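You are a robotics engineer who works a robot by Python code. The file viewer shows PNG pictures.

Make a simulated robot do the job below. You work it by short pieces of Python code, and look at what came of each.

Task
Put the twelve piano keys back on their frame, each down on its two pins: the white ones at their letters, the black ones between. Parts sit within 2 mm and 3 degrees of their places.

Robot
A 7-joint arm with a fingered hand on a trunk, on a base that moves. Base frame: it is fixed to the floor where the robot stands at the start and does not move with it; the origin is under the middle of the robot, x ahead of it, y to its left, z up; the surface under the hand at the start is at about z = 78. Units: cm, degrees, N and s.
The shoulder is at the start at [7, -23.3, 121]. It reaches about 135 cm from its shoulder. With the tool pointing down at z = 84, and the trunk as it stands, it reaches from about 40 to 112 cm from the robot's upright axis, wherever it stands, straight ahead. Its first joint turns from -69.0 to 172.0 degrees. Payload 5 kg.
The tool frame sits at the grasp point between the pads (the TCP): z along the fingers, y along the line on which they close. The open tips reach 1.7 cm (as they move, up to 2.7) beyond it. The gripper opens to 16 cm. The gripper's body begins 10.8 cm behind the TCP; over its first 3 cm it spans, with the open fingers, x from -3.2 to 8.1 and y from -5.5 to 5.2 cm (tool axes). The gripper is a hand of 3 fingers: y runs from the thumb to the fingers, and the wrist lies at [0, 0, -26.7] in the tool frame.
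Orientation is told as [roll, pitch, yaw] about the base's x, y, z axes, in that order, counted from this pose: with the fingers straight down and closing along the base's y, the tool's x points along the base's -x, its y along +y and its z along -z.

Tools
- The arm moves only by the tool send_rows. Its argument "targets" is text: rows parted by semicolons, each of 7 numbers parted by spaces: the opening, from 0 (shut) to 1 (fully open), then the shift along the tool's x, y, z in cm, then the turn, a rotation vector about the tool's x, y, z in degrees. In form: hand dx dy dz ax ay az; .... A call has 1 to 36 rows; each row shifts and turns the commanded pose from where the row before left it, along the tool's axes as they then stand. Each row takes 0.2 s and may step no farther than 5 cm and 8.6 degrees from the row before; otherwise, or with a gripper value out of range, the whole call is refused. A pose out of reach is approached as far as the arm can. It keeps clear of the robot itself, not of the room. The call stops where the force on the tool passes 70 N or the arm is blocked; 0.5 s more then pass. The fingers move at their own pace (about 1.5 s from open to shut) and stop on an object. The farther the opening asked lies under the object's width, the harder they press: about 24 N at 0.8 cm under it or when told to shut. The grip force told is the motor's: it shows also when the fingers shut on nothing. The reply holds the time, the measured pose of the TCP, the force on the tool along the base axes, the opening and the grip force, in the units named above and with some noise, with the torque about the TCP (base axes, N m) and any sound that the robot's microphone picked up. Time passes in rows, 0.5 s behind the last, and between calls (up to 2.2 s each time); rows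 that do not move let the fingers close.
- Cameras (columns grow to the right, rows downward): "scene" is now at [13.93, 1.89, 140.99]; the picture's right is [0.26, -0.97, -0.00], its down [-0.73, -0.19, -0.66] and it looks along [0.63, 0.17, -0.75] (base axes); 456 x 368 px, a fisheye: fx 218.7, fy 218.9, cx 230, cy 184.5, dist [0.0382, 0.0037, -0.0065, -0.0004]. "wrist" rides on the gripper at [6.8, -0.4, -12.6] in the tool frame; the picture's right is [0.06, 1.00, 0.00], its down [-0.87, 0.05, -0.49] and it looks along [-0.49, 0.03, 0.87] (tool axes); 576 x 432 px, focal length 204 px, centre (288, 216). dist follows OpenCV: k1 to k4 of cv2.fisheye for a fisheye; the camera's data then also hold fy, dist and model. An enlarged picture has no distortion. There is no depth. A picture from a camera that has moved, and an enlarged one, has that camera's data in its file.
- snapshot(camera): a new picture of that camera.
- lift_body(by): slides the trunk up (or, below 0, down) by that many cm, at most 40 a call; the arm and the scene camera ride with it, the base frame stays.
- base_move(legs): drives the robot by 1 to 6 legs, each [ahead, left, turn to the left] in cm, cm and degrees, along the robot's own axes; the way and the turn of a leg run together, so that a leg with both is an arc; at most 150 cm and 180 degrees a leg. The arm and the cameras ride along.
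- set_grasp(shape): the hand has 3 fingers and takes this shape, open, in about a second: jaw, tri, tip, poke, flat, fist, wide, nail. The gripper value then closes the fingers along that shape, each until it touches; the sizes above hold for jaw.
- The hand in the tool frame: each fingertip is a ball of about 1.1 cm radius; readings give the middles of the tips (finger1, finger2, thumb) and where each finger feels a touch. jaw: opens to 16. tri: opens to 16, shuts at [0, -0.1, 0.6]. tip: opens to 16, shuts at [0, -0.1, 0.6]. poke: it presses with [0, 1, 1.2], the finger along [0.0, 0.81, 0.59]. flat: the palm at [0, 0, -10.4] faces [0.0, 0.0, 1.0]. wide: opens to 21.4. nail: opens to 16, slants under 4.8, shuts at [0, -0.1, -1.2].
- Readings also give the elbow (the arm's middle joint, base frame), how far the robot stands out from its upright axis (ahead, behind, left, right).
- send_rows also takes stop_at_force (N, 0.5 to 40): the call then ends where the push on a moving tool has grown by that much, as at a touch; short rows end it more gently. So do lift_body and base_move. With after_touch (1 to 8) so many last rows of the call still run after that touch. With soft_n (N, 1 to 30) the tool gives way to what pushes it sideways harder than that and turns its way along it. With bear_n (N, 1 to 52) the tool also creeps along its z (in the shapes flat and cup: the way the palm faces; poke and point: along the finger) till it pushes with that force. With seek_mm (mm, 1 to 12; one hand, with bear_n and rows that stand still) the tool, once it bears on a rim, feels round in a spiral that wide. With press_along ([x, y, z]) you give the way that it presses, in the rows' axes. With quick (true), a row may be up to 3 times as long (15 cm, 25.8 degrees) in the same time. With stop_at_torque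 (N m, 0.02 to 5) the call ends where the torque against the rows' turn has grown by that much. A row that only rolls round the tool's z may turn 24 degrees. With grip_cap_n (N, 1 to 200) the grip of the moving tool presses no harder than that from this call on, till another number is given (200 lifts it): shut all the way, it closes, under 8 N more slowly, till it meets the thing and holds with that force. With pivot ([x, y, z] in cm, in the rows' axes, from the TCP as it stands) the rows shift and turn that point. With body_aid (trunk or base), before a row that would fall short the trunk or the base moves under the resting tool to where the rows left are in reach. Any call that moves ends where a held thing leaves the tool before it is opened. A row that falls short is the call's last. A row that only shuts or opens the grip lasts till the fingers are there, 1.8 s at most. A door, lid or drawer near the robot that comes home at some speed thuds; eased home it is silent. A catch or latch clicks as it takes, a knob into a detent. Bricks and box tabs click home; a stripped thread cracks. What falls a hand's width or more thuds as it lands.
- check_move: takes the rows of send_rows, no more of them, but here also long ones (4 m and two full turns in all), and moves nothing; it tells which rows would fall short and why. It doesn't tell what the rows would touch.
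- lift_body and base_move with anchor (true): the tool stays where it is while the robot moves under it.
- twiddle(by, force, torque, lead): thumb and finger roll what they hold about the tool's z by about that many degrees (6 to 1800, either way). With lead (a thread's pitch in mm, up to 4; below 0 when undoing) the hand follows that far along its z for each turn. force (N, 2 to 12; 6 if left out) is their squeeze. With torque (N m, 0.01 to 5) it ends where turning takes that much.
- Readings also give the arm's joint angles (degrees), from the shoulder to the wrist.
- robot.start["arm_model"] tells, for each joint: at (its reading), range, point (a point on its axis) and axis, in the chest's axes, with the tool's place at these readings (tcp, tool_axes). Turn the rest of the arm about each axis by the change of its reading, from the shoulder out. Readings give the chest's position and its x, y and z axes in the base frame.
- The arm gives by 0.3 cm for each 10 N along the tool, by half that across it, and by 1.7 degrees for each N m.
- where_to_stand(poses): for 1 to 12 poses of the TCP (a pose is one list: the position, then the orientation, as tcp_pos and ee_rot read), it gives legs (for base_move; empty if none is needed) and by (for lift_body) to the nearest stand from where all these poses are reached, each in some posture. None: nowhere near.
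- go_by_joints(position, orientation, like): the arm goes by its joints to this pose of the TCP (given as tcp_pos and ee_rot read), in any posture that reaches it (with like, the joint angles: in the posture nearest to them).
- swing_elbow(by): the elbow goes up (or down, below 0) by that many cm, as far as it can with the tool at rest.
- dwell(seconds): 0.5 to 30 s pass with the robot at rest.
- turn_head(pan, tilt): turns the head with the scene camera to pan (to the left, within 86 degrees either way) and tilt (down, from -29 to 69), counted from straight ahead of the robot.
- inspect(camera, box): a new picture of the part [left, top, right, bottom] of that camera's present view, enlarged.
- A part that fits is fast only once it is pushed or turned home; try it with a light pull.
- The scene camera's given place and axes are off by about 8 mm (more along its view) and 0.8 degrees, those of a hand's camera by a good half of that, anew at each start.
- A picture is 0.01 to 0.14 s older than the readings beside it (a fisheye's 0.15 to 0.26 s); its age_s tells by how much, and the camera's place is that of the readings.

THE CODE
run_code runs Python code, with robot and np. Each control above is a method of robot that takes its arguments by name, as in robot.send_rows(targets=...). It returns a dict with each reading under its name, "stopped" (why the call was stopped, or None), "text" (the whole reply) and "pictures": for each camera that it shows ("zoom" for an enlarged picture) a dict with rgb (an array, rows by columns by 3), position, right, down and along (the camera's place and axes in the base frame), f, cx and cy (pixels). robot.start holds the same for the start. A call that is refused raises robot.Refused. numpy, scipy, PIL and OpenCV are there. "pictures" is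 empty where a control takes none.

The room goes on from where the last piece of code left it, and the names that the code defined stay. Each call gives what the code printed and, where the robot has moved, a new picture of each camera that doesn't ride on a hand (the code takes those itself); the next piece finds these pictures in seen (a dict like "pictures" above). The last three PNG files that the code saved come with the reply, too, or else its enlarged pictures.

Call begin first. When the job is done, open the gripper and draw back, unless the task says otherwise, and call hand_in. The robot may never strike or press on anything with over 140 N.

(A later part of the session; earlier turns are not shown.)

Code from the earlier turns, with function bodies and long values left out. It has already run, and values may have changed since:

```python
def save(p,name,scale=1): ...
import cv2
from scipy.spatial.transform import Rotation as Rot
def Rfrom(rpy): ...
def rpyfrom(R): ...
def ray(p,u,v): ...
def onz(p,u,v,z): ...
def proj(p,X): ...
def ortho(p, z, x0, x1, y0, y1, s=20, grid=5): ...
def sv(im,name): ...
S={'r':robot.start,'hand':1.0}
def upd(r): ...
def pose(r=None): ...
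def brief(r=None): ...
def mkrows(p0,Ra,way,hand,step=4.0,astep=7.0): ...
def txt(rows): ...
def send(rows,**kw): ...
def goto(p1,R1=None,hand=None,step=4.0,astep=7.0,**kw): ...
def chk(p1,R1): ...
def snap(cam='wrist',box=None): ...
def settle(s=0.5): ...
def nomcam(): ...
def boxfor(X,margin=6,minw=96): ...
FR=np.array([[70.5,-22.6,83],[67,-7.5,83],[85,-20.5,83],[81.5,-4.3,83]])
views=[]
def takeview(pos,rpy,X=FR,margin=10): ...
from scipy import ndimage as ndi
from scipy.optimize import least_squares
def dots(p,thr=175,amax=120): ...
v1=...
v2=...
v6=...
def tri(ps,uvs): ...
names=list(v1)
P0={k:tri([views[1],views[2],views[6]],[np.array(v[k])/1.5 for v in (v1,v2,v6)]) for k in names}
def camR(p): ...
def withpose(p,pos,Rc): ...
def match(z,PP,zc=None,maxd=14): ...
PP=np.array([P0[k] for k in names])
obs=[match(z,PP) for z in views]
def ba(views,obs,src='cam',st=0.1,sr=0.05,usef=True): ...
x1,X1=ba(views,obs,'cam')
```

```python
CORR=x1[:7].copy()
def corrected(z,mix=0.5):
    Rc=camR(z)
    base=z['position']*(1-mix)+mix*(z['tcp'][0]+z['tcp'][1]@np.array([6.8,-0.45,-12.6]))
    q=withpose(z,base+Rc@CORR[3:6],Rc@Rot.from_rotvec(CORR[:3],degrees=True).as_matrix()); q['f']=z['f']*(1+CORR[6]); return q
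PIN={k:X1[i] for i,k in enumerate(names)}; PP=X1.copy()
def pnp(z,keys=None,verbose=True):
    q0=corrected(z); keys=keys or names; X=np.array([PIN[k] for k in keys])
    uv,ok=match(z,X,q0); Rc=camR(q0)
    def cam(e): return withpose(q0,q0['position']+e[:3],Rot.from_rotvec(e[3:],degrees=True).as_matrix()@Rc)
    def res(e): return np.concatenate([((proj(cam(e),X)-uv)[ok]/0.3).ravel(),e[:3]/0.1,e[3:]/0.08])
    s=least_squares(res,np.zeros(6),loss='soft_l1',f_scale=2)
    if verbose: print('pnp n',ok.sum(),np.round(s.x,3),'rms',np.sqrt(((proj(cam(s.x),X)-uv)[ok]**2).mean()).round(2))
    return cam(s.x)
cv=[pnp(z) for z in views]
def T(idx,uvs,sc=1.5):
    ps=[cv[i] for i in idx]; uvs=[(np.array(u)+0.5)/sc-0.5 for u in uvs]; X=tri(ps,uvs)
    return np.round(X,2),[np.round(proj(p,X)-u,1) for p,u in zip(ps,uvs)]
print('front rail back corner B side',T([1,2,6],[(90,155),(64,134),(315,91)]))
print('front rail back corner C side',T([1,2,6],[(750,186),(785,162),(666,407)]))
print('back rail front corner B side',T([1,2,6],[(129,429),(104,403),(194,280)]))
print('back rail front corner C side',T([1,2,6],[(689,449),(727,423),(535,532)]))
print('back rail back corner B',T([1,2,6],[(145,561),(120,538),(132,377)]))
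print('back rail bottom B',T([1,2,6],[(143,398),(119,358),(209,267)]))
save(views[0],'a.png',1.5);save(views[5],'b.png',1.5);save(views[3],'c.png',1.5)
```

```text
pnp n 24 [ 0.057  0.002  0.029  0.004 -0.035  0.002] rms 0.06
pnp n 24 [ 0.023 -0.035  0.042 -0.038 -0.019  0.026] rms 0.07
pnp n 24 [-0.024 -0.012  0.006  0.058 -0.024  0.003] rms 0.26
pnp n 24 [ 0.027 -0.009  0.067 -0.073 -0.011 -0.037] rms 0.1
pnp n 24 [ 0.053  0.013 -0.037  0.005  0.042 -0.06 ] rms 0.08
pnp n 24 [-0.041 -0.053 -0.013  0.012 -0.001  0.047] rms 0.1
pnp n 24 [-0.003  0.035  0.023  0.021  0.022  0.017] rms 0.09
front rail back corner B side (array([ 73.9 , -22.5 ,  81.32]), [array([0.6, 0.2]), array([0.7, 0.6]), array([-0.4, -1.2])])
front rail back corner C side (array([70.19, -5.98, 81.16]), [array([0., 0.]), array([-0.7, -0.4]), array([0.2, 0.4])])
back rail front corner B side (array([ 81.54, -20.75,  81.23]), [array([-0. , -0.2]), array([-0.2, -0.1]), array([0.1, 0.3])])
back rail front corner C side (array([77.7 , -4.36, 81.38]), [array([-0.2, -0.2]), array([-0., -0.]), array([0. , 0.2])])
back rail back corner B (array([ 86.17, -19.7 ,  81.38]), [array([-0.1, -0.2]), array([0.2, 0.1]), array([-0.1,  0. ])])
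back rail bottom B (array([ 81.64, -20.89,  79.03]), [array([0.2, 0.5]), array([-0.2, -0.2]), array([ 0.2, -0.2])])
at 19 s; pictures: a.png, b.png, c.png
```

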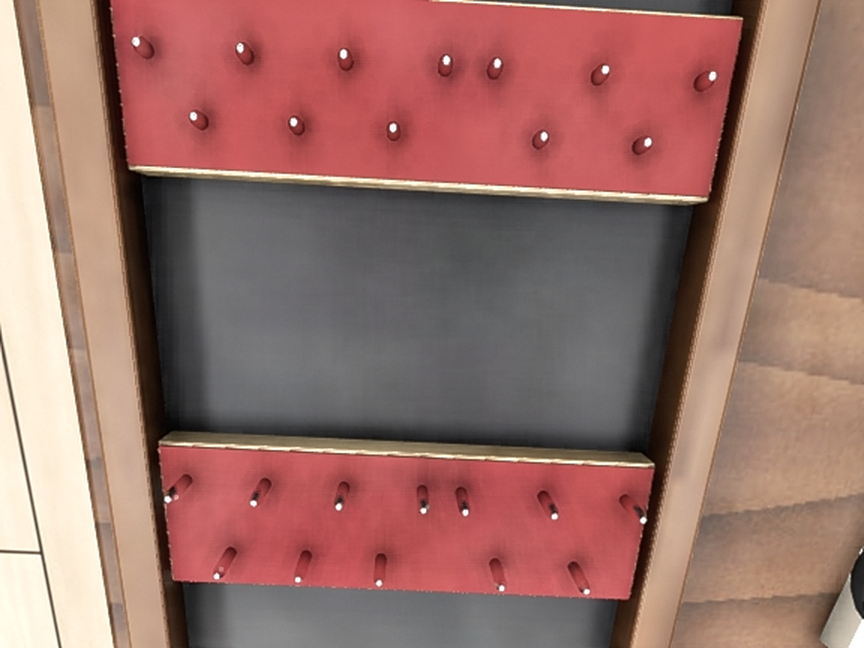

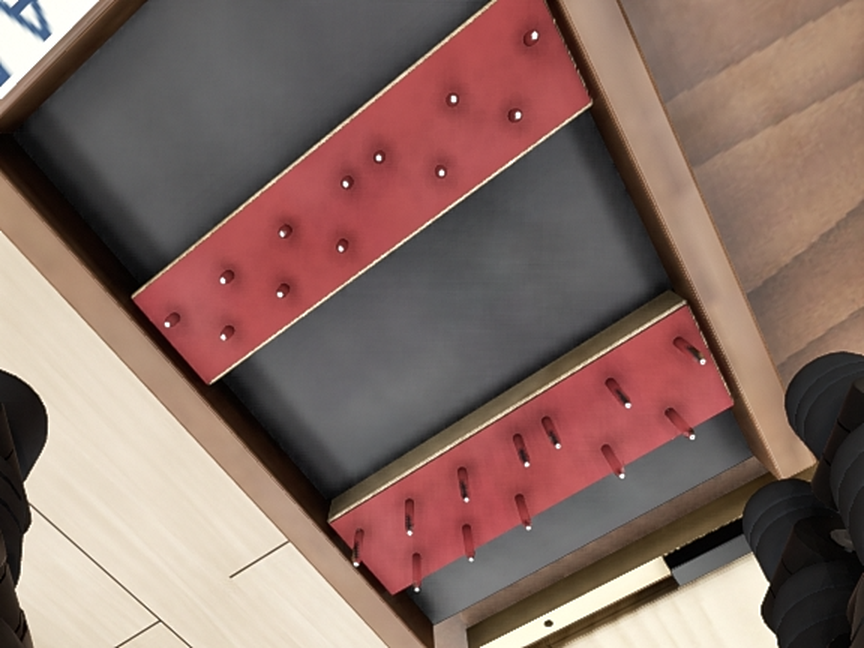

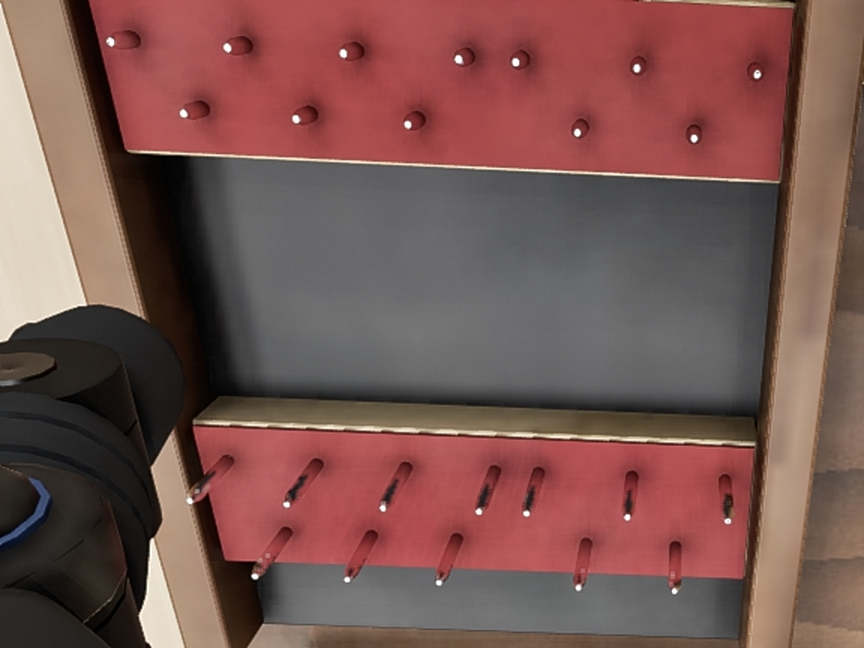

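```python
S['cmd']=(np.array([74,-14,94.])+np.array([-0.05,-0.08,0.1]),Rfrom([0,0,50]))
ERR=[]
def applyrows(p,R,rows):
    for r in rows:
        p=p+R@np.array(r[1:4]); R=R@Rot.from_rotvec(r[4:7],degrees=True).as_matrix()
    return p,R
def send(rows,**kw):
    r=None
    for i in range(0,len(rows),36):
        rr=rows[i:i+36]
        r=upd(robot.send_rows(targets=txt(rr),**kw))
        S['hand']=rr[-1][0]
        if r['stopped'] or kw.get('bear_n') or kw.get('soft_n'):
            S['cmd']=pose()
            if r['stopped']: print('STOP',r['stopped']); break
        else:
            S['cmd']=applyrows(*S['cmd'],rr)
    return r
def cmderr():
    p,R=pose(); pc,Rc=S['cmd']
    return np.round(p-pc,2),np.round(Rot.from_matrix(R@Rc.T).as_rotvec(degrees=True),2)
def goto(p1,R1=None,hand=None,step=4.0,astep=7.0,**kw):
    p,R=S['cmd']
    if R1 is None: R1=R
    if hand is not None: S['hand']=hand
    return send(mkrows(p,R,[(p1,R1)],S['hand'],step,astep),**kw)
def chk(p1,R1):
    p,R=S['cmd']
    return robot.check_move(targets=txt(mkrows(p,R,[(p1,R1)],S['hand'],step=20,astep=20)[:36]))['text']
kv=[]
def takeview(pos,rpy,X,margin=10):
    goto(pos,Rfrom(rpy)); settle(); 
    z=snap(box=boxfor(X,margin)); p,R=pose()
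    print(pos,rpy,'->',cmderr(),'camT',np.round(R.T@(z['position']-p),2),z['box'],S['r']['joint angles'])
    return z
goto([74,-14,98],Rfrom([0,0,12]))
KA=np.array([[53,3,80],[50,22,80],[83,5,80],[78,26,80]])
KB=np.array([[51,22,80],[52,43,80],[78,26,80],[76,46,80]])
kv.append(takeview([66,13,97],[0,0,12],KA))
kv.append(takeview([58,11,97],[0,0,12],KA))
kv.append(takeview([56,33,97],[0,0,12],KB))
kv.append(takeview([65,35,97],[0,0,12],KB))
save(kv[0],'a.png',2);save(kv[2],'b.png',2);save(kv[3],'c.png',2)
```

```text
[66, 13, 97] [0, 0, 12] -> (array([-0.15, -0.06, -0.17]), array([0.2 , 0.04, 0.1 ])) camT [  6.65  -0.43 -12.5 ] [144, 1, 480, 253] [118.3, 7.8, -110.1, 105.7, -67.0, 22.5, 85.5]
[58, 11, 97] [0, 0, 12] -> (array([ 0.08, -0.02, -0.02]), array([0.2 , 0.04, 0.  ])) camT [  6.8   -0.55 -12.67] [175, 89, 436, 285] [118.9, 10.4, -106.8, 117.0, -67.1, 20.1, 94.4]
[56, 33, 97] [0, 0, 12] -> (array([ 0.13,  0.08, -0.14]), array([0.1 , 0.02, 0.  ])) camT [  6.71  -0.54 -12.73] [154, 81, 424, 283] [117.9, -11.4, -103.5, 96.7, -67.6, 24.7, 97.7]
[65, 35, 97] [0, 0, 12] -> (array([-0.23,  0.1 , -0.04]), array([ 0.12, -0.08,  0.1 ])) camT [  6.61  -0.38 -12.57] [113, 0, 470, 268] [117.4, -14.2, -108.3, 83.7, -67.5, 28.8, 87.3]
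at 29 s; pictures: scene, a.png, b.png, c.png
```

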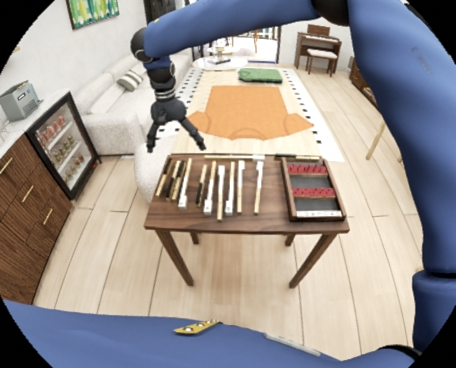

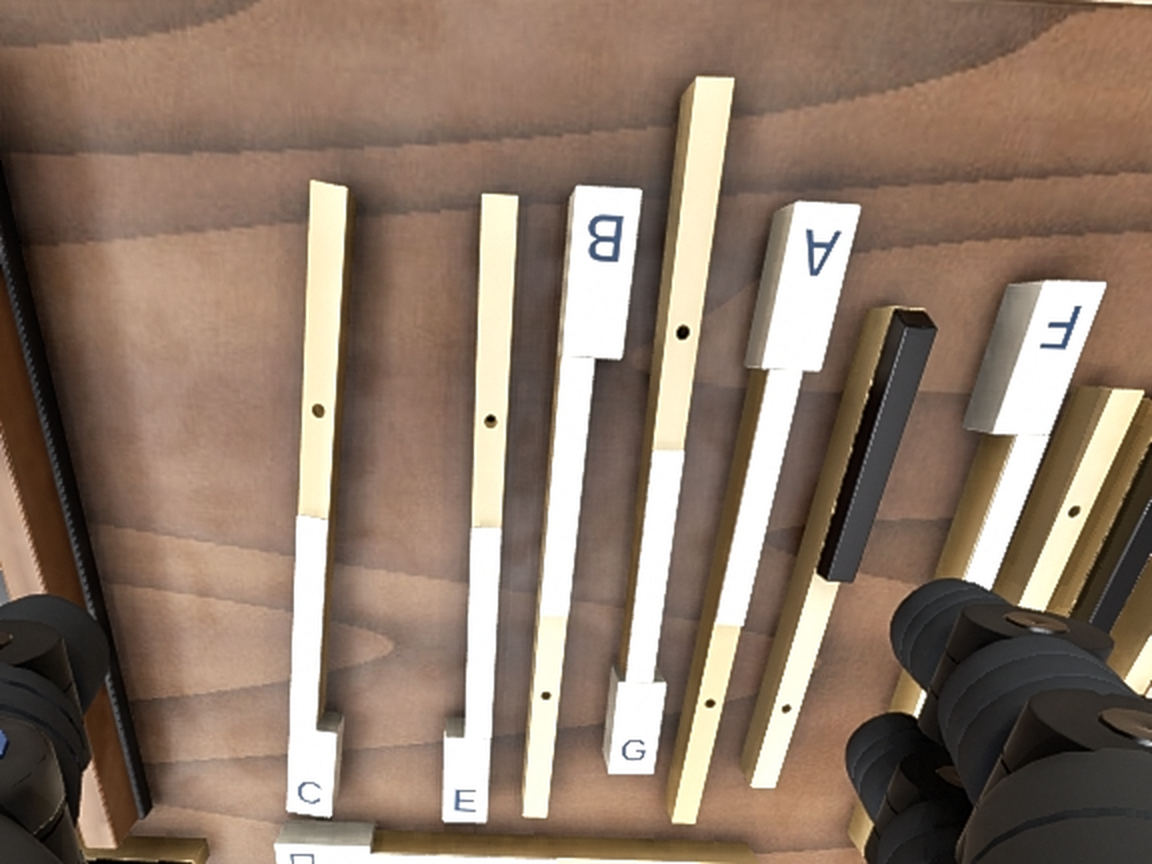

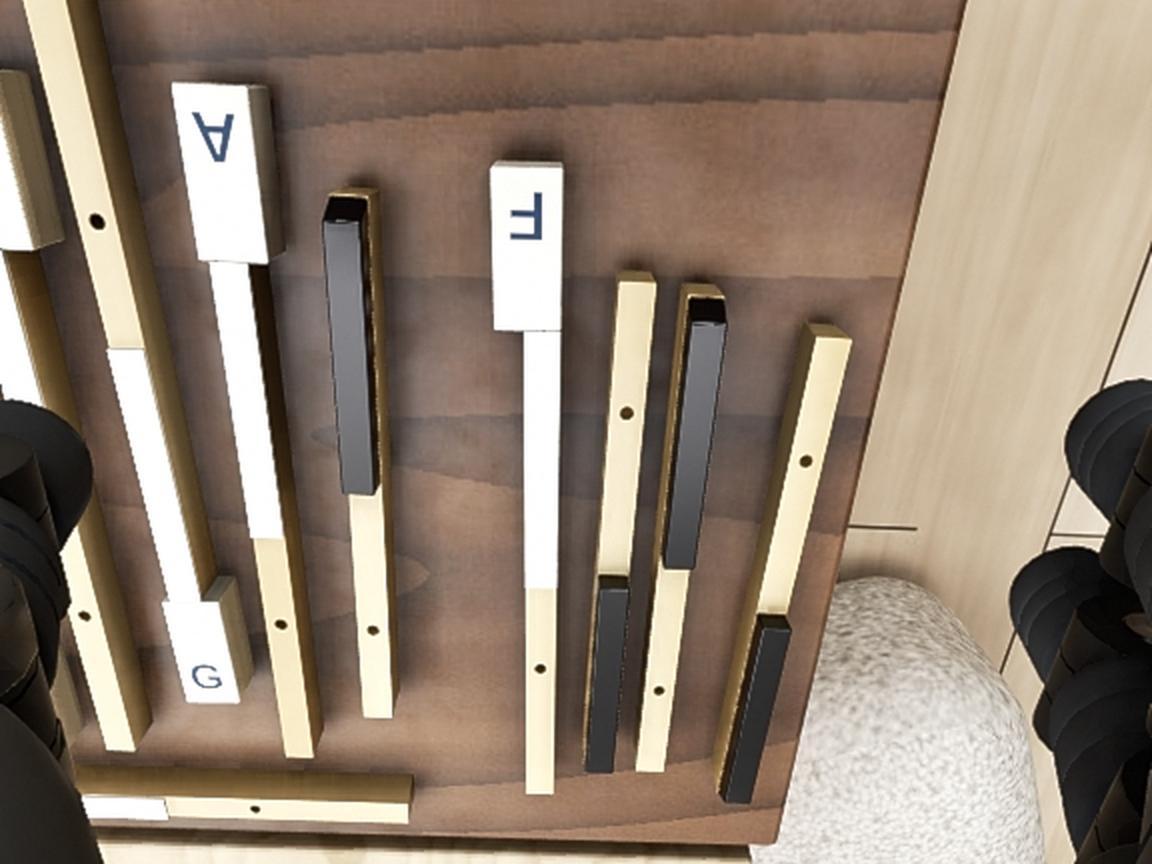

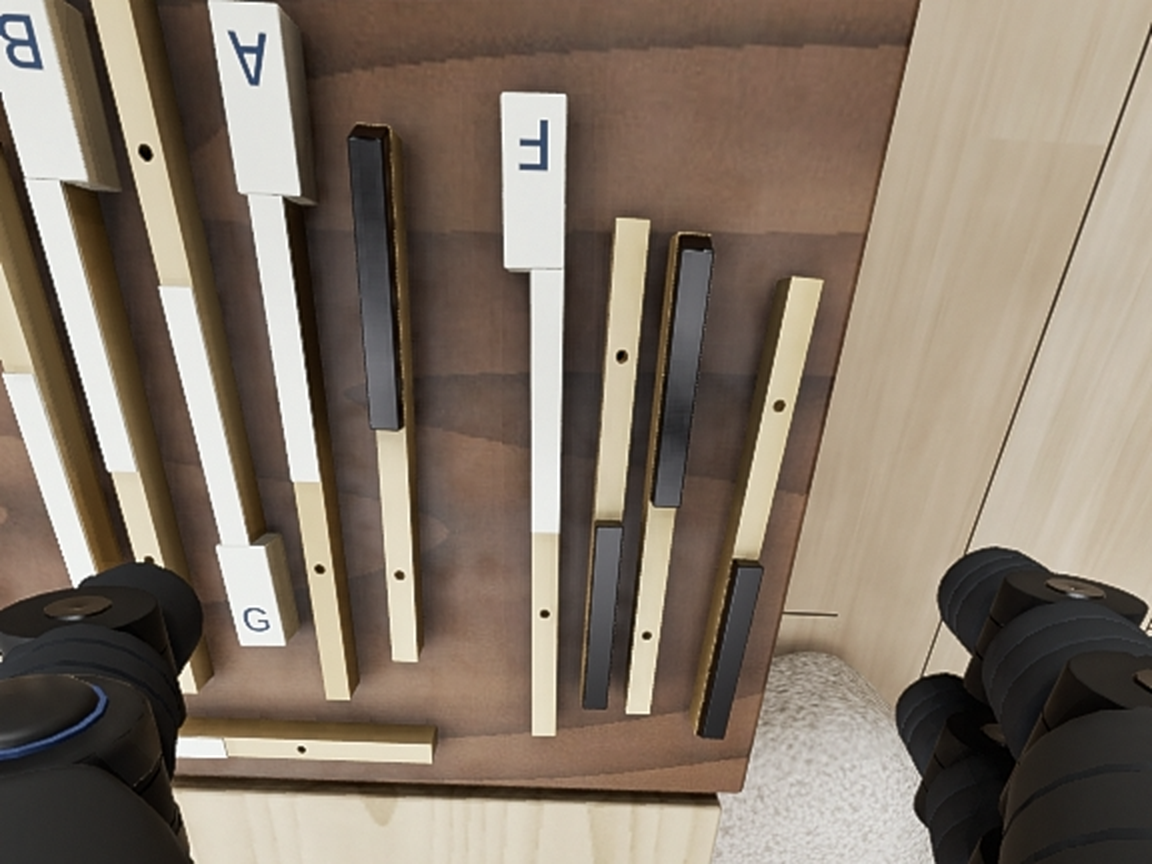

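```python
ck=[corrected(z) for z in kv]
def TT(ps,uvs,sc=2):
    uvs=[(np.array(u)+0.5)/sc-0.5 for u in uvs]; X=tri(ps,uvs)
    return np.round(X,2),np.round([np.linalg.norm(proj(p,X)-u) for p,u in zip(ps,uvs)],1)
P3=[ck[0],ck[2],ck[3]]
print('G hole',TT(P3,[(683,332),(97,221),(146,152)]))
print('A hole',TT(P3,[(710,703),(281,624),(319,569)]))
print('K1 hole',TT(P3,[(786,708),(373,630),(400,575)]))
print('K2 hole',TT(P3,[(1074,511),(627,413),(622,356)]))
print('A head front corner',TT(P3,[(797,202),(172,83),(209,1)]))
print('A head back corner',TT(P3,[(762,368),(199,261),(228,194)]))
print('A head back corner2',TT(P3,[(822,370),(267,262),(298,196)]))
print('A tail',TT(P3,[(672,823),(286,757),(327,699)]), TT(P3,[(696,823),(314,757),(351,699)]))
print('A white end',TT(P3,[(716,625),(251,538),(292,482)]))
print('K1 ebony back top',TT(P3,[(829,581),(343,493),(370,430)]),TT(P3,[(854,582),(373,493),(398,430)]))
print('K1 ebony front top',TT(P3,[(904,326),(324,221),(349,139)]),TT(P3,[(936,327),(361,221),(384,139)]))
print('K1 tail',TT(P3,[(751,786),(364,717),(393,661)]),TT(P3,[(775,787),(393,717),(418,661)]))
print('A head bottom back corner',TT([ck[2],ck[3]],[(286,252),(316,203)]))
sv(ortho(ck[0],80.2,48,86,0,30,28),'a.png')
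sv(ortho(ck[3],80.2,48,86,18,48,28),'b.png')
```

```text
G hole (array([57.78, 17.99, 79.81]), array([0.2, 0.5, 0.7]))
A hole (array([71.53, 25.21, 79.8 ]), array([0.1, 0.2, 0.2]))
K1 hole (array([70.85, 28.84, 79.76]), array([0.1, 0.3, 0.3]))
K2 hole (array([59.39, 36.06, 79.82]), array([0.3, 0.4, 0.6]))
A head front corner (array([53.25, 20.16, 79.99]), array([0.1, 0.4, 0.4]))
A head back corner (array([58.13, 21.15, 80.24]), array([0.4, 2.8, 2.6]))
A head back corner2 (array([57.57, 23.36, 80.13]), array([0.1, 0.4, 0.4]))
A tail (array([78.53, 26.19, 79.76]), array([0.3, 0.1, 0.2])) (array([78.19, 27.39, 79.78]), array([0.3, 0.2, 0.2]))
A white end (array([67.8 , 23.77, 80.  ]), array([0.3, 0.1, 0.2]))
K1 ebony back top (array([64.53, 27.01, 81.08]), array([0.2, 0.5, 0.3])) (array([64.27, 28.06, 81.03]), array([0.5, 0.7, 0.3]))
K1 ebony front top (array([55.64, 25.15, 80.97]), array([0.3, 0.8, 0.6])) (array([55.34, 26.25, 80.96]), array([0.4, 0.8, 1. ]))
K1 tail (array([75.37, 29.18, 79.78]), array([0.2, 0.1, 0.2])) (array([75.08, 30.38, 79.76]), array([0.1, 0.2, 0.1]))
A head bottom back corner (array([57.54, 23.43, 78.29]), array([0.7, 0.6]))
at 29 s; pictures: a.png, b.png
```

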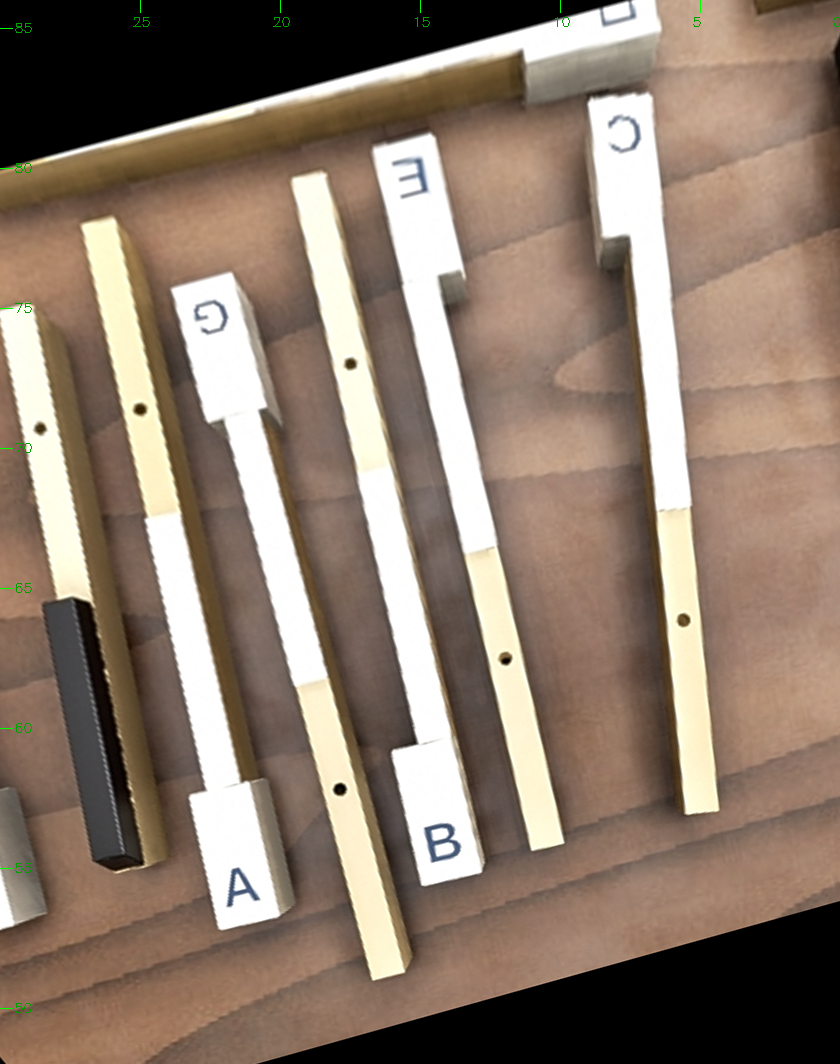

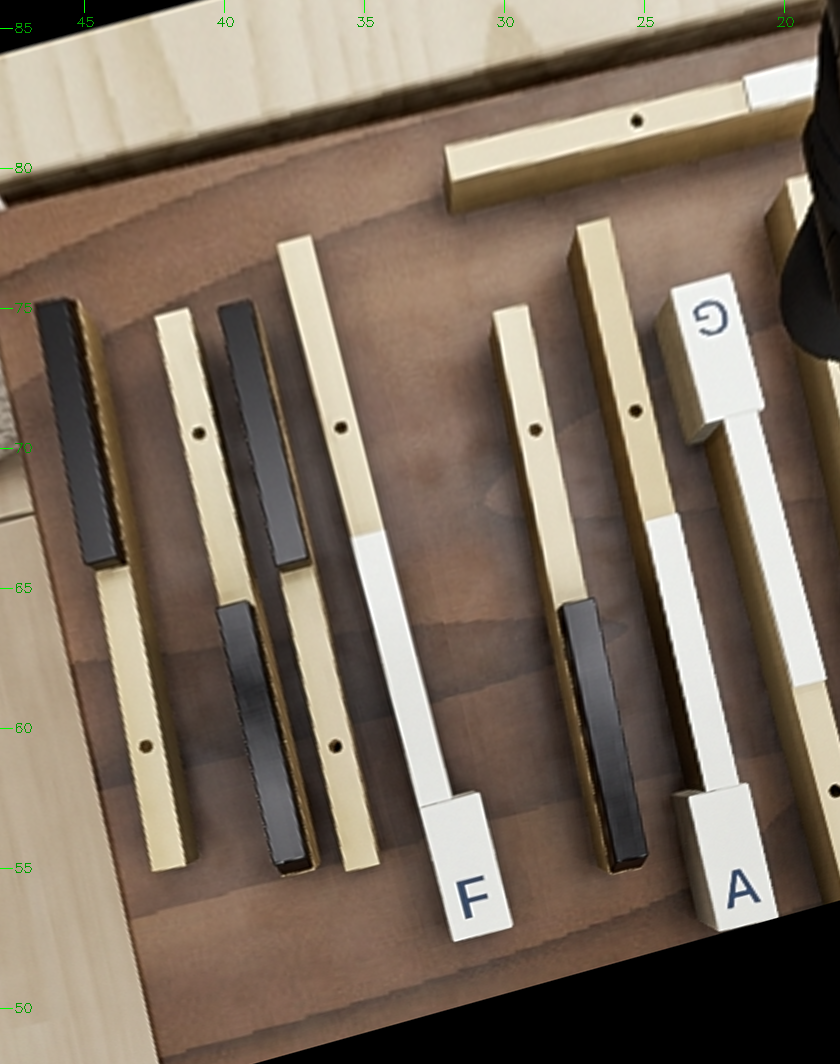

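```python
goto([58,8,104],Rfrom([0,0,8])); settle()
def sceneproj(X):
    p=seen['scene'] if False else SC
    X=np.asarray(X,float)-p['position']; v=np.array([X@p['right'],X@p['down'],X@p['along']])
    uv,_=cv2.fisheye.projectPoints(v.reshape(1,1,3),np.zeros(3),np.zeros(3),np.array([[p['f'],0,p['cx']],[0,p['fy'],p['cy']],[0,0,1.]]),np.array(p['dist'],float))
    return uv.ravel()
SC=snap('scene'); print({k:v for k,v in SC.items() if k not in('rgb','tcp')})
def scenezoom(X,W=76):
    u,v=sceneproj(X); return snap('scene',[round(u-W/2),round(v-W/2),round(u+W/2),round(v+W/2)])
r=send([[0.08,0,0,0,0,0,0]]*3); brief(); print(r['fingertips'])
zj=scenezoom(pose()[0]+[0,0,3]); wj=snap(box=[216,130,360,238])
r=upd(robot.set_grasp(shape='nail')); brief(); print(r['fingertips'])
r=send([[0.08,0,0,0,0,0,0]]*3); brief(); print(r['fingertips'])
zn=scenezoom(pose()[0]+[0,0,3]); wn=snap(box=[216,130,360,238])
sv(np.hstack([zj['rgb'],zn['rgb']]),'a.png'); save(wj,'b.png',1.5); save(wn,'c.png',1.5)
```

```text
{'position': array([ 13.8 ,   1.88, 140.98]), 'right': array([ 0.2585, -0.966 , -0.0033]), 'down': array([-0.7283, -0.1927, -0.6576]), 'along': array([ 0.6346,  0.1724, -0.7533]), 'f': 218.7, 'cx': 230.0, 'cy': 184.5, 'fy': 218.9, 'dist': array([ 0.0382,  0.0037, -0.0065, -0.0004]), 'model': 'fisheye', 'age_s': 0.19, 'box': None}
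t 35.4 pos [57.81, 7.76, 104.01] rot [0.2, 0.2, 8.2] F [-0.2, -0.4, 0.5] M [0.01, -0.02, -0.01] w 1.07 g 0.0 stop None
[[1.45, 1.55, 0.67], [-1.51, 1.57, 0.72], [0.01, -1.84, 0.49]]
t 36.3 pos [57.81, 7.76, 104.02] rot [0.2, 0.2, 8.2] F [0.2, 0.1, -0.2] M [-0.03, 0.03, -0.02] w 15.92 g 0.1 stop None
[[1.48, 8.58, 0.78], [-1.53, 8.59, 0.84], [-0.03, -9.02, 0.63]]
t 39.9 pos [57.81, 7.76, 104.01] rot [0.2, 0.2, 8.2] F [0.3, 0.5, -0.5] M [-0.01, -0.02, 0.03] w 1.22 g 0.1 stop None
[[1.46, 1.72, -1.06], [-1.53, 1.77, -1.04], [0.08, -1.81, -1.27]]
at 40 s; pictures: scene, a.png, b.png, c.png
```

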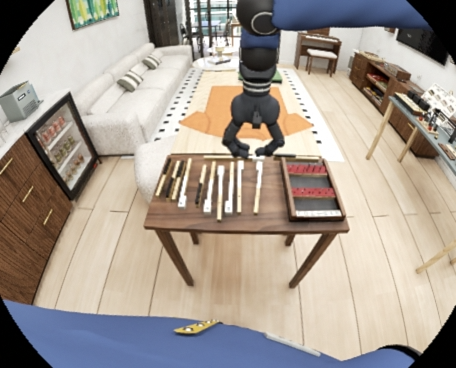

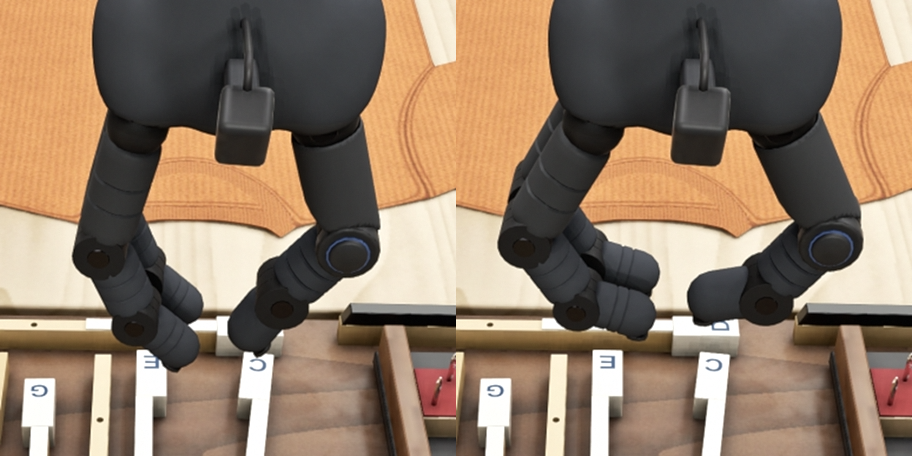

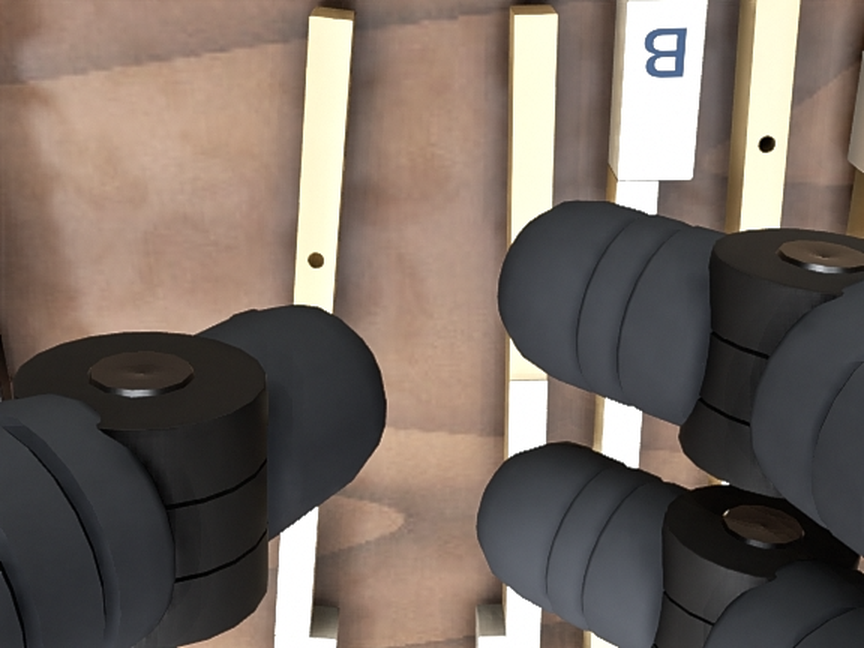

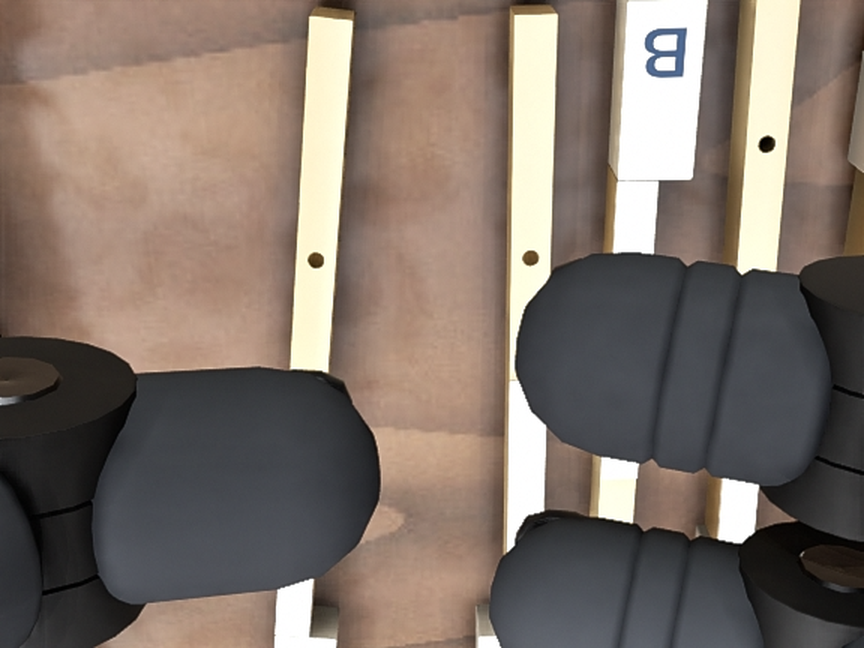

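```python
print(chk([52,6,116],Rfrom([0,30,8])))
print(chk([52,6,120],Rfrom([0,25,8])))
```

```text
every row is in reach
fingertips at the last pose, as now bent (base frame): [[50.8, 7.5, 117.8], [53.4, 7.9, 116.3], [52.7, 4.3, 117.2]]
every row is in reach
fingertips at the last pose, as now bent (base frame): [[50.7, 7.5, 121.7], [53.4, 7.9, 120.4], [52.6, 4.3, 121.2]]
at 40 s; pictures: scene
```

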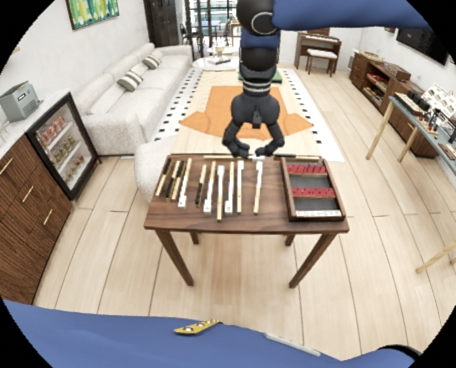

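```python
goto([52,6,116],Rfrom([0,32,6])); settle(); brief(); print(S['r']['joint angles'])
SC=snap('scene')
zn=scenezoom(pose()[0],60)
r=upd(robot.set_grasp(shape='jaw'))
r=send([[0.085,0,0,0,0,0,0]]*3); brief(); print(r['fingertips'])
zj=scenezoom(pose()[0],60)
r=upd(robot.set_grasp(shape='tri'))
r=send([[0.085,0,0,0,0,0,0]]*3); brief(); print(r['fingertips'])
zt=scenezoom(pose()[0],60)
save(zn,'a.png',2);save(zj,'b.png',2);save(zt,'c.png',2); print(zn['f'])
```

```text
t 42.3 pos [51.89, 5.86, 116.26] rot [0.2, 31.9, 6.0] F [-0.3, -0.3, -0.5] M [-0.03, 0.01, 0.03] w 1.24 g 0.1 stop None
[134.4, 11.8, -113.9, 106.1, -67.3, 69.4, 85.3]
t 46.6 pos [51.89, 5.86, 116.26] rot [0.2, 31.9, 6.0] F [-0.2, -0.3, -0.5] M [0.01, -0.02, 0.0] w 1.34 g 0.1 stop None
[[1.48, 1.73, 0.57], [-1.51, 1.64, 0.58], [0.03, -1.97, 0.47]]
t 50.8 pos [51.89, 5.86, 116.26] rot [0.2, 31.9, 6.0] F [0.8, -0.3, -0.2] M [-0.02, 0.01, 0.02] w 1.34 g 0.1 stop None
[[1.57, 1.69, 0.65], [-1.51, 1.73, 0.59], [0.05, -1.89, 0.58]]
1492.5
at 51 s; pictures: scene, a.png, b.png, c.png
```

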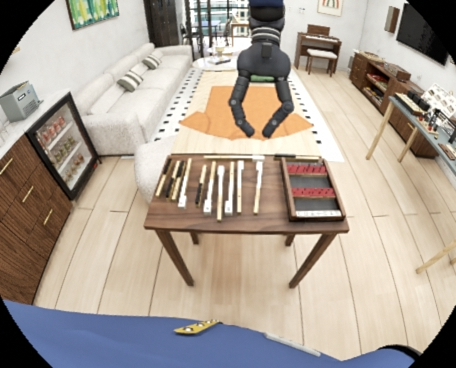

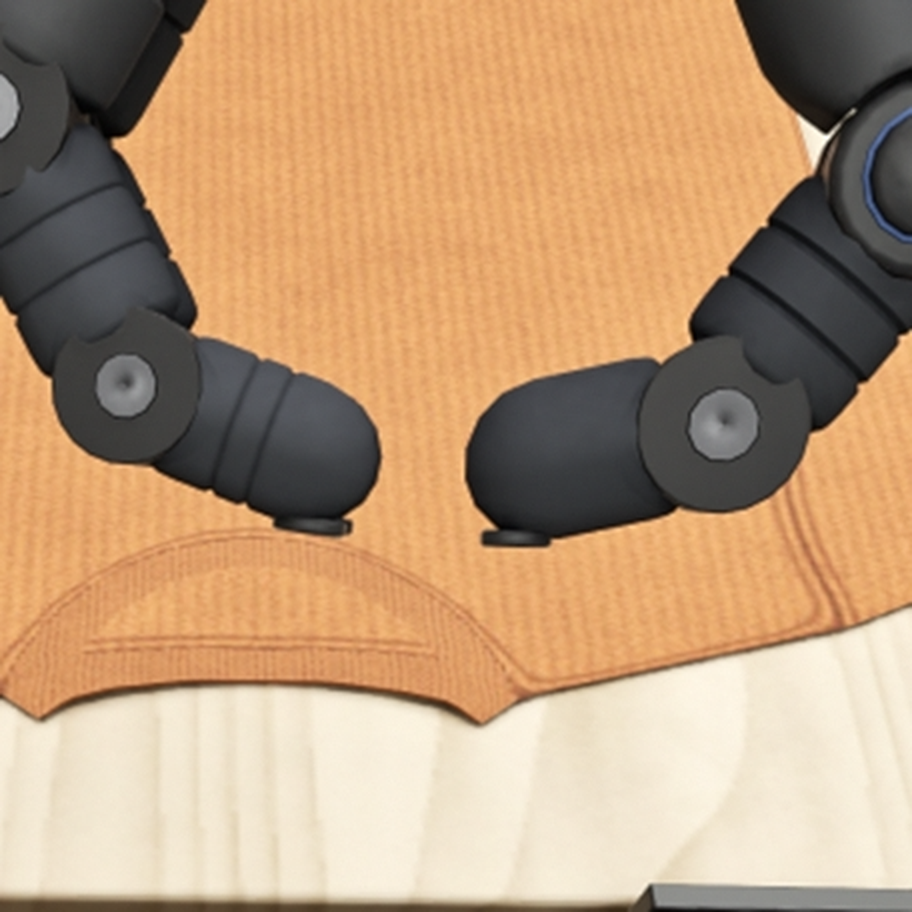

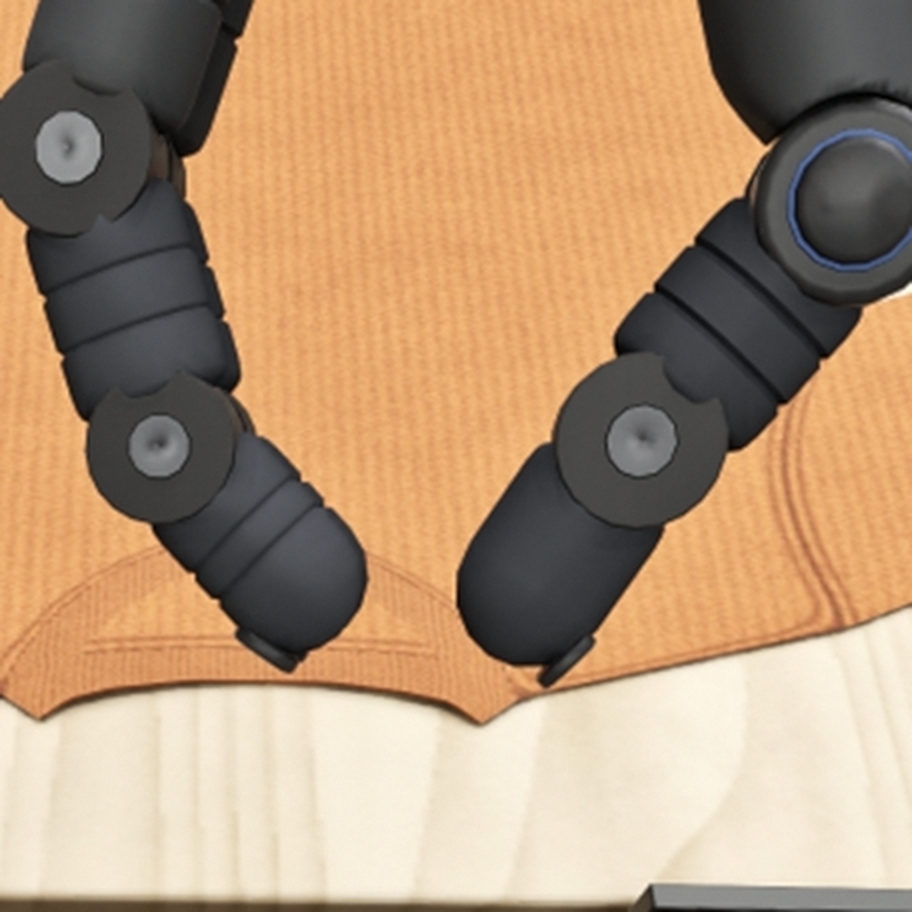

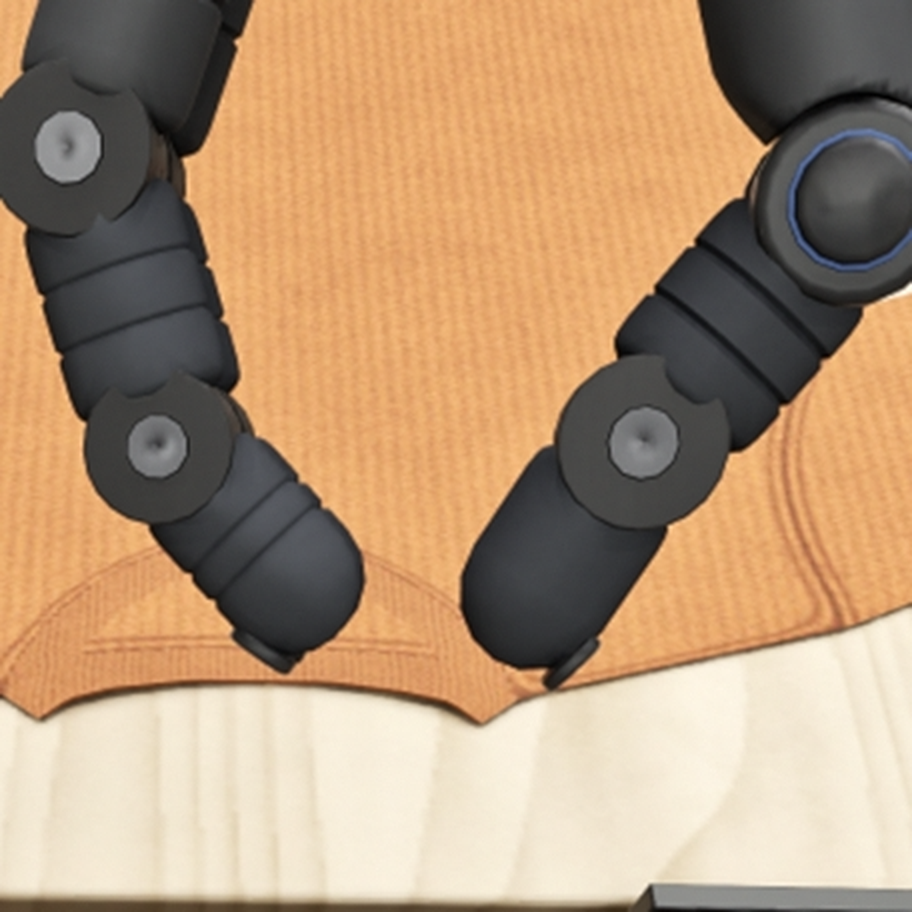

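```python
r=upd(robot.set_grasp(shape='jaw')); S['hand']=1.0
goto([60,-5,104],Rfrom([0,0,12]))
FA=np.array([[55,-8,83],[60,-27,83],[87,-2,83],[91,-21,83]])
fv=[takeview([64,-10,96],[0,0,12],FA,4),takeview([63,-22,96],[0,0,12],FA,4)]
save(fv[0],'a.png',2);save(fv[1],'b.png',2)
```

```text
[64, -10, 96] [0, 0, 12] -> (array([-0.09, -0.07,  0.14]), array([-0.1 , -0.02, -0.1 ])) camT [  6.71  -0.6  -12.62] [92, 81, 383, 300] [129.1, 26.4, -126.4, 121.8, -58.2, 20.5, 78.1]
[63, -22, 96] [0, 0, 12] -> (array([-0.02, -0.45, -0.18]), array([-0.15, -0.24, -0.1 ])) camT [  6.75  -0.55 -12.53] [216, 124, 470, 315] [128.0, 41.0, -125.5, 124.9, -67.3, 17.5, 66.7]
at 57 s; pictures: scene, a.png, b.png
```

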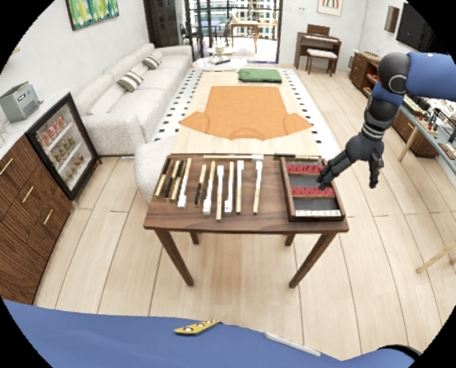

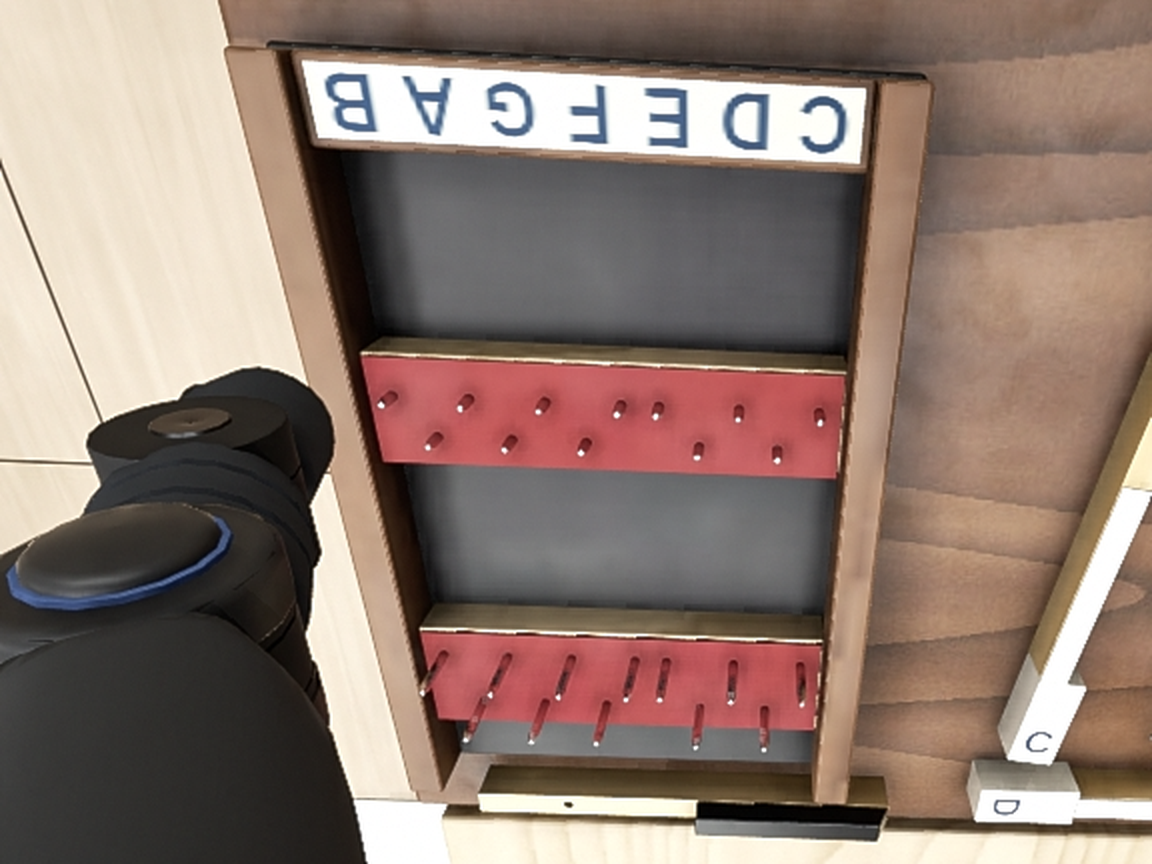

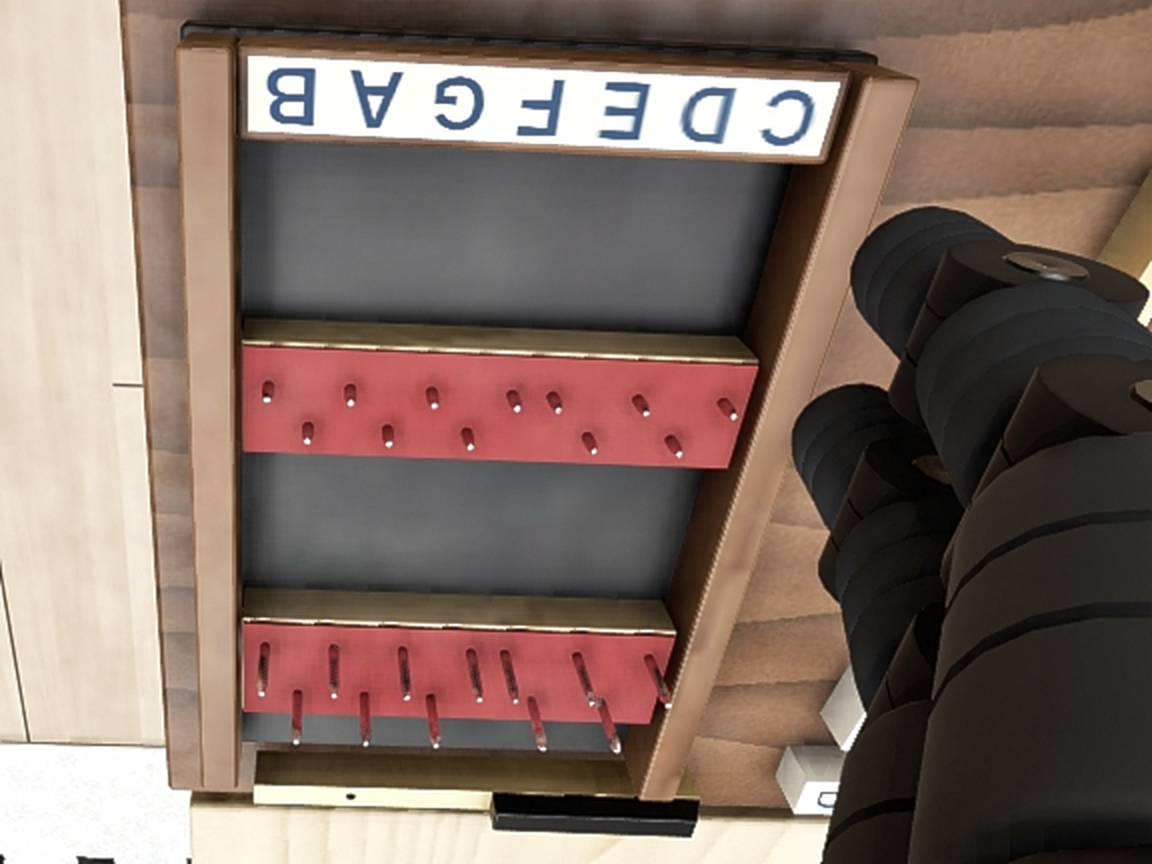

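```python
cf=[pnp(z) for z in fv]
# frame coords: u along keys (front->back), v to the left; origin FC pin
d=np.mean([PIN['B'+k]-PIN['F'+k] for k in ['C','D','E','F','G','A','B','C#','D#','F#','G#','A#']],0); YAW=np.degrees(np.arctan2(d[1],d[0]))
d2=PIN['FC']-PIN['FB']+PIN['BC']-PIN['BB']; print('yaw',YAW,np.degrees(np.arctan2(d2[1],d2[0]))-90)
U=np.array([np.cos(np.radians(YAW)),np.sin(np.radians(YAW)),0]);V=np.array([-U[1],U[0],0]);O=PIN['FC']*[1,1,0]
def fr(X): X=np.asarray(X)-O; return np.round([X@U,X@V,X[2]],2)
for k in names: print(k,fr(PIN[k]))
for nm,uv in {'cheekB front outer':[(225,47),(177,46)],'cheekB front inner':[(275,50),(233,49)],'cheekC front inner':[(879,83),(862,76)],'cheekC front outer':[(934,85),(919,79)],
  'cheekC back in':[(817,802),(641,797)],'cheekC back out':[(846,803),(675,799)],'cheekB back in':[(441,790),(235,787)],
  'label B front':[(301,60),(248,55)],'label C back':[(860,164),(820,155)],'slip back C':[(864,172),(824,163)],'slip back B':[(314,147),(241,139)]}.items():
    X,e=TT(cf,uv); print(nm,X,fr(X),e)
```

```text
pnp n 24 [-0.     0.072 -0.01  -0.028  0.006  0.035] rms 0.13
pnp n 24 [-0.109  0.004  0.084  0.055  0.027 -0.076] rms 0.19
yaw 12.725852176880661 12.704982648928294
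FB [  0.   -15.19  82.32]
FA [  0.   -12.49  82.33]
FG [-0.   -9.79 82.32]
FF [ 0.   -7.09 82.33]
FE [ 0.   -5.74 82.34]
FD [-0.   -2.87 82.34]
FC [ 0.    0.   82.34]
FA# [  1.51 -13.84  82.32]
FG# [  1.51 -11.14  82.32]
FF# [ 1.51 -8.44 82.33]
FD# [ 1.51 -4.31 82.33]
FC# [ 1.51 -1.43 82.33]
BB [ 11.57 -15.19  83.83]
BA [ 11.58 -12.5   83.82]
BG [11.57 -9.79 83.83]
BF [11.57 -7.09 83.83]
BE [11.57 -5.74 83.84]
BD [11.57 -2.87 83.84]
BC [1.158e+01 1.000e-02 8.380e+01]
BA# [ 14.09 -13.85  83.82]
BG# [ 14.09 -11.14  83.83]
BF# [14.09 -8.44 83.83]
BD# [14.09 -4.31 83.83]
BC# [14.11 -1.42 83.78]
cheekB front outer [ 61.46 -27.05  81.8 ] [-10.5  -17.73  81.8 ] [0.2 0.2]
cheekB front inner [ 61.12 -25.57  82.01] [-10.5  -16.21  82.01] [0.1 0.1]
cheekC front inner [57.36 -8.73 81.7 ] [-10.46   1.04  81.7 ] [0.8 0.9]
cheekC front outer [57.   -7.16 81.69] [-10.46   2.65  81.69] [0.5 0.6]
cheekC back in [86.45 -1.92 81.75] [19.42  1.28 81.75] [0.3 0.3]
cheekC back out [85.87 -0.69 82.04] [19.12  2.6  82.04] [0.2 0.2]
cheekB back in [ 90.14 -19.16  81.9 ] [ 19.22 -16.35  81.9 ] [0.1 0.1]
label B front [ 61.27 -25.17  81.38] [-10.27 -15.86  81.38] [0. 0.]
label C back [59.6  -8.56 81.41] [-8.24  0.71 81.41] [0.4 0.4]
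slip back C [59.77 -8.38 81.49] [-8.03  0.85 81.49] [0.5 0.5]
slip back B [ 63.56 -24.87  81.31] [ -7.97 -16.07  81.31] [0.1 0.1]
at 57 s; pictures: none, as the robot has not moved
```

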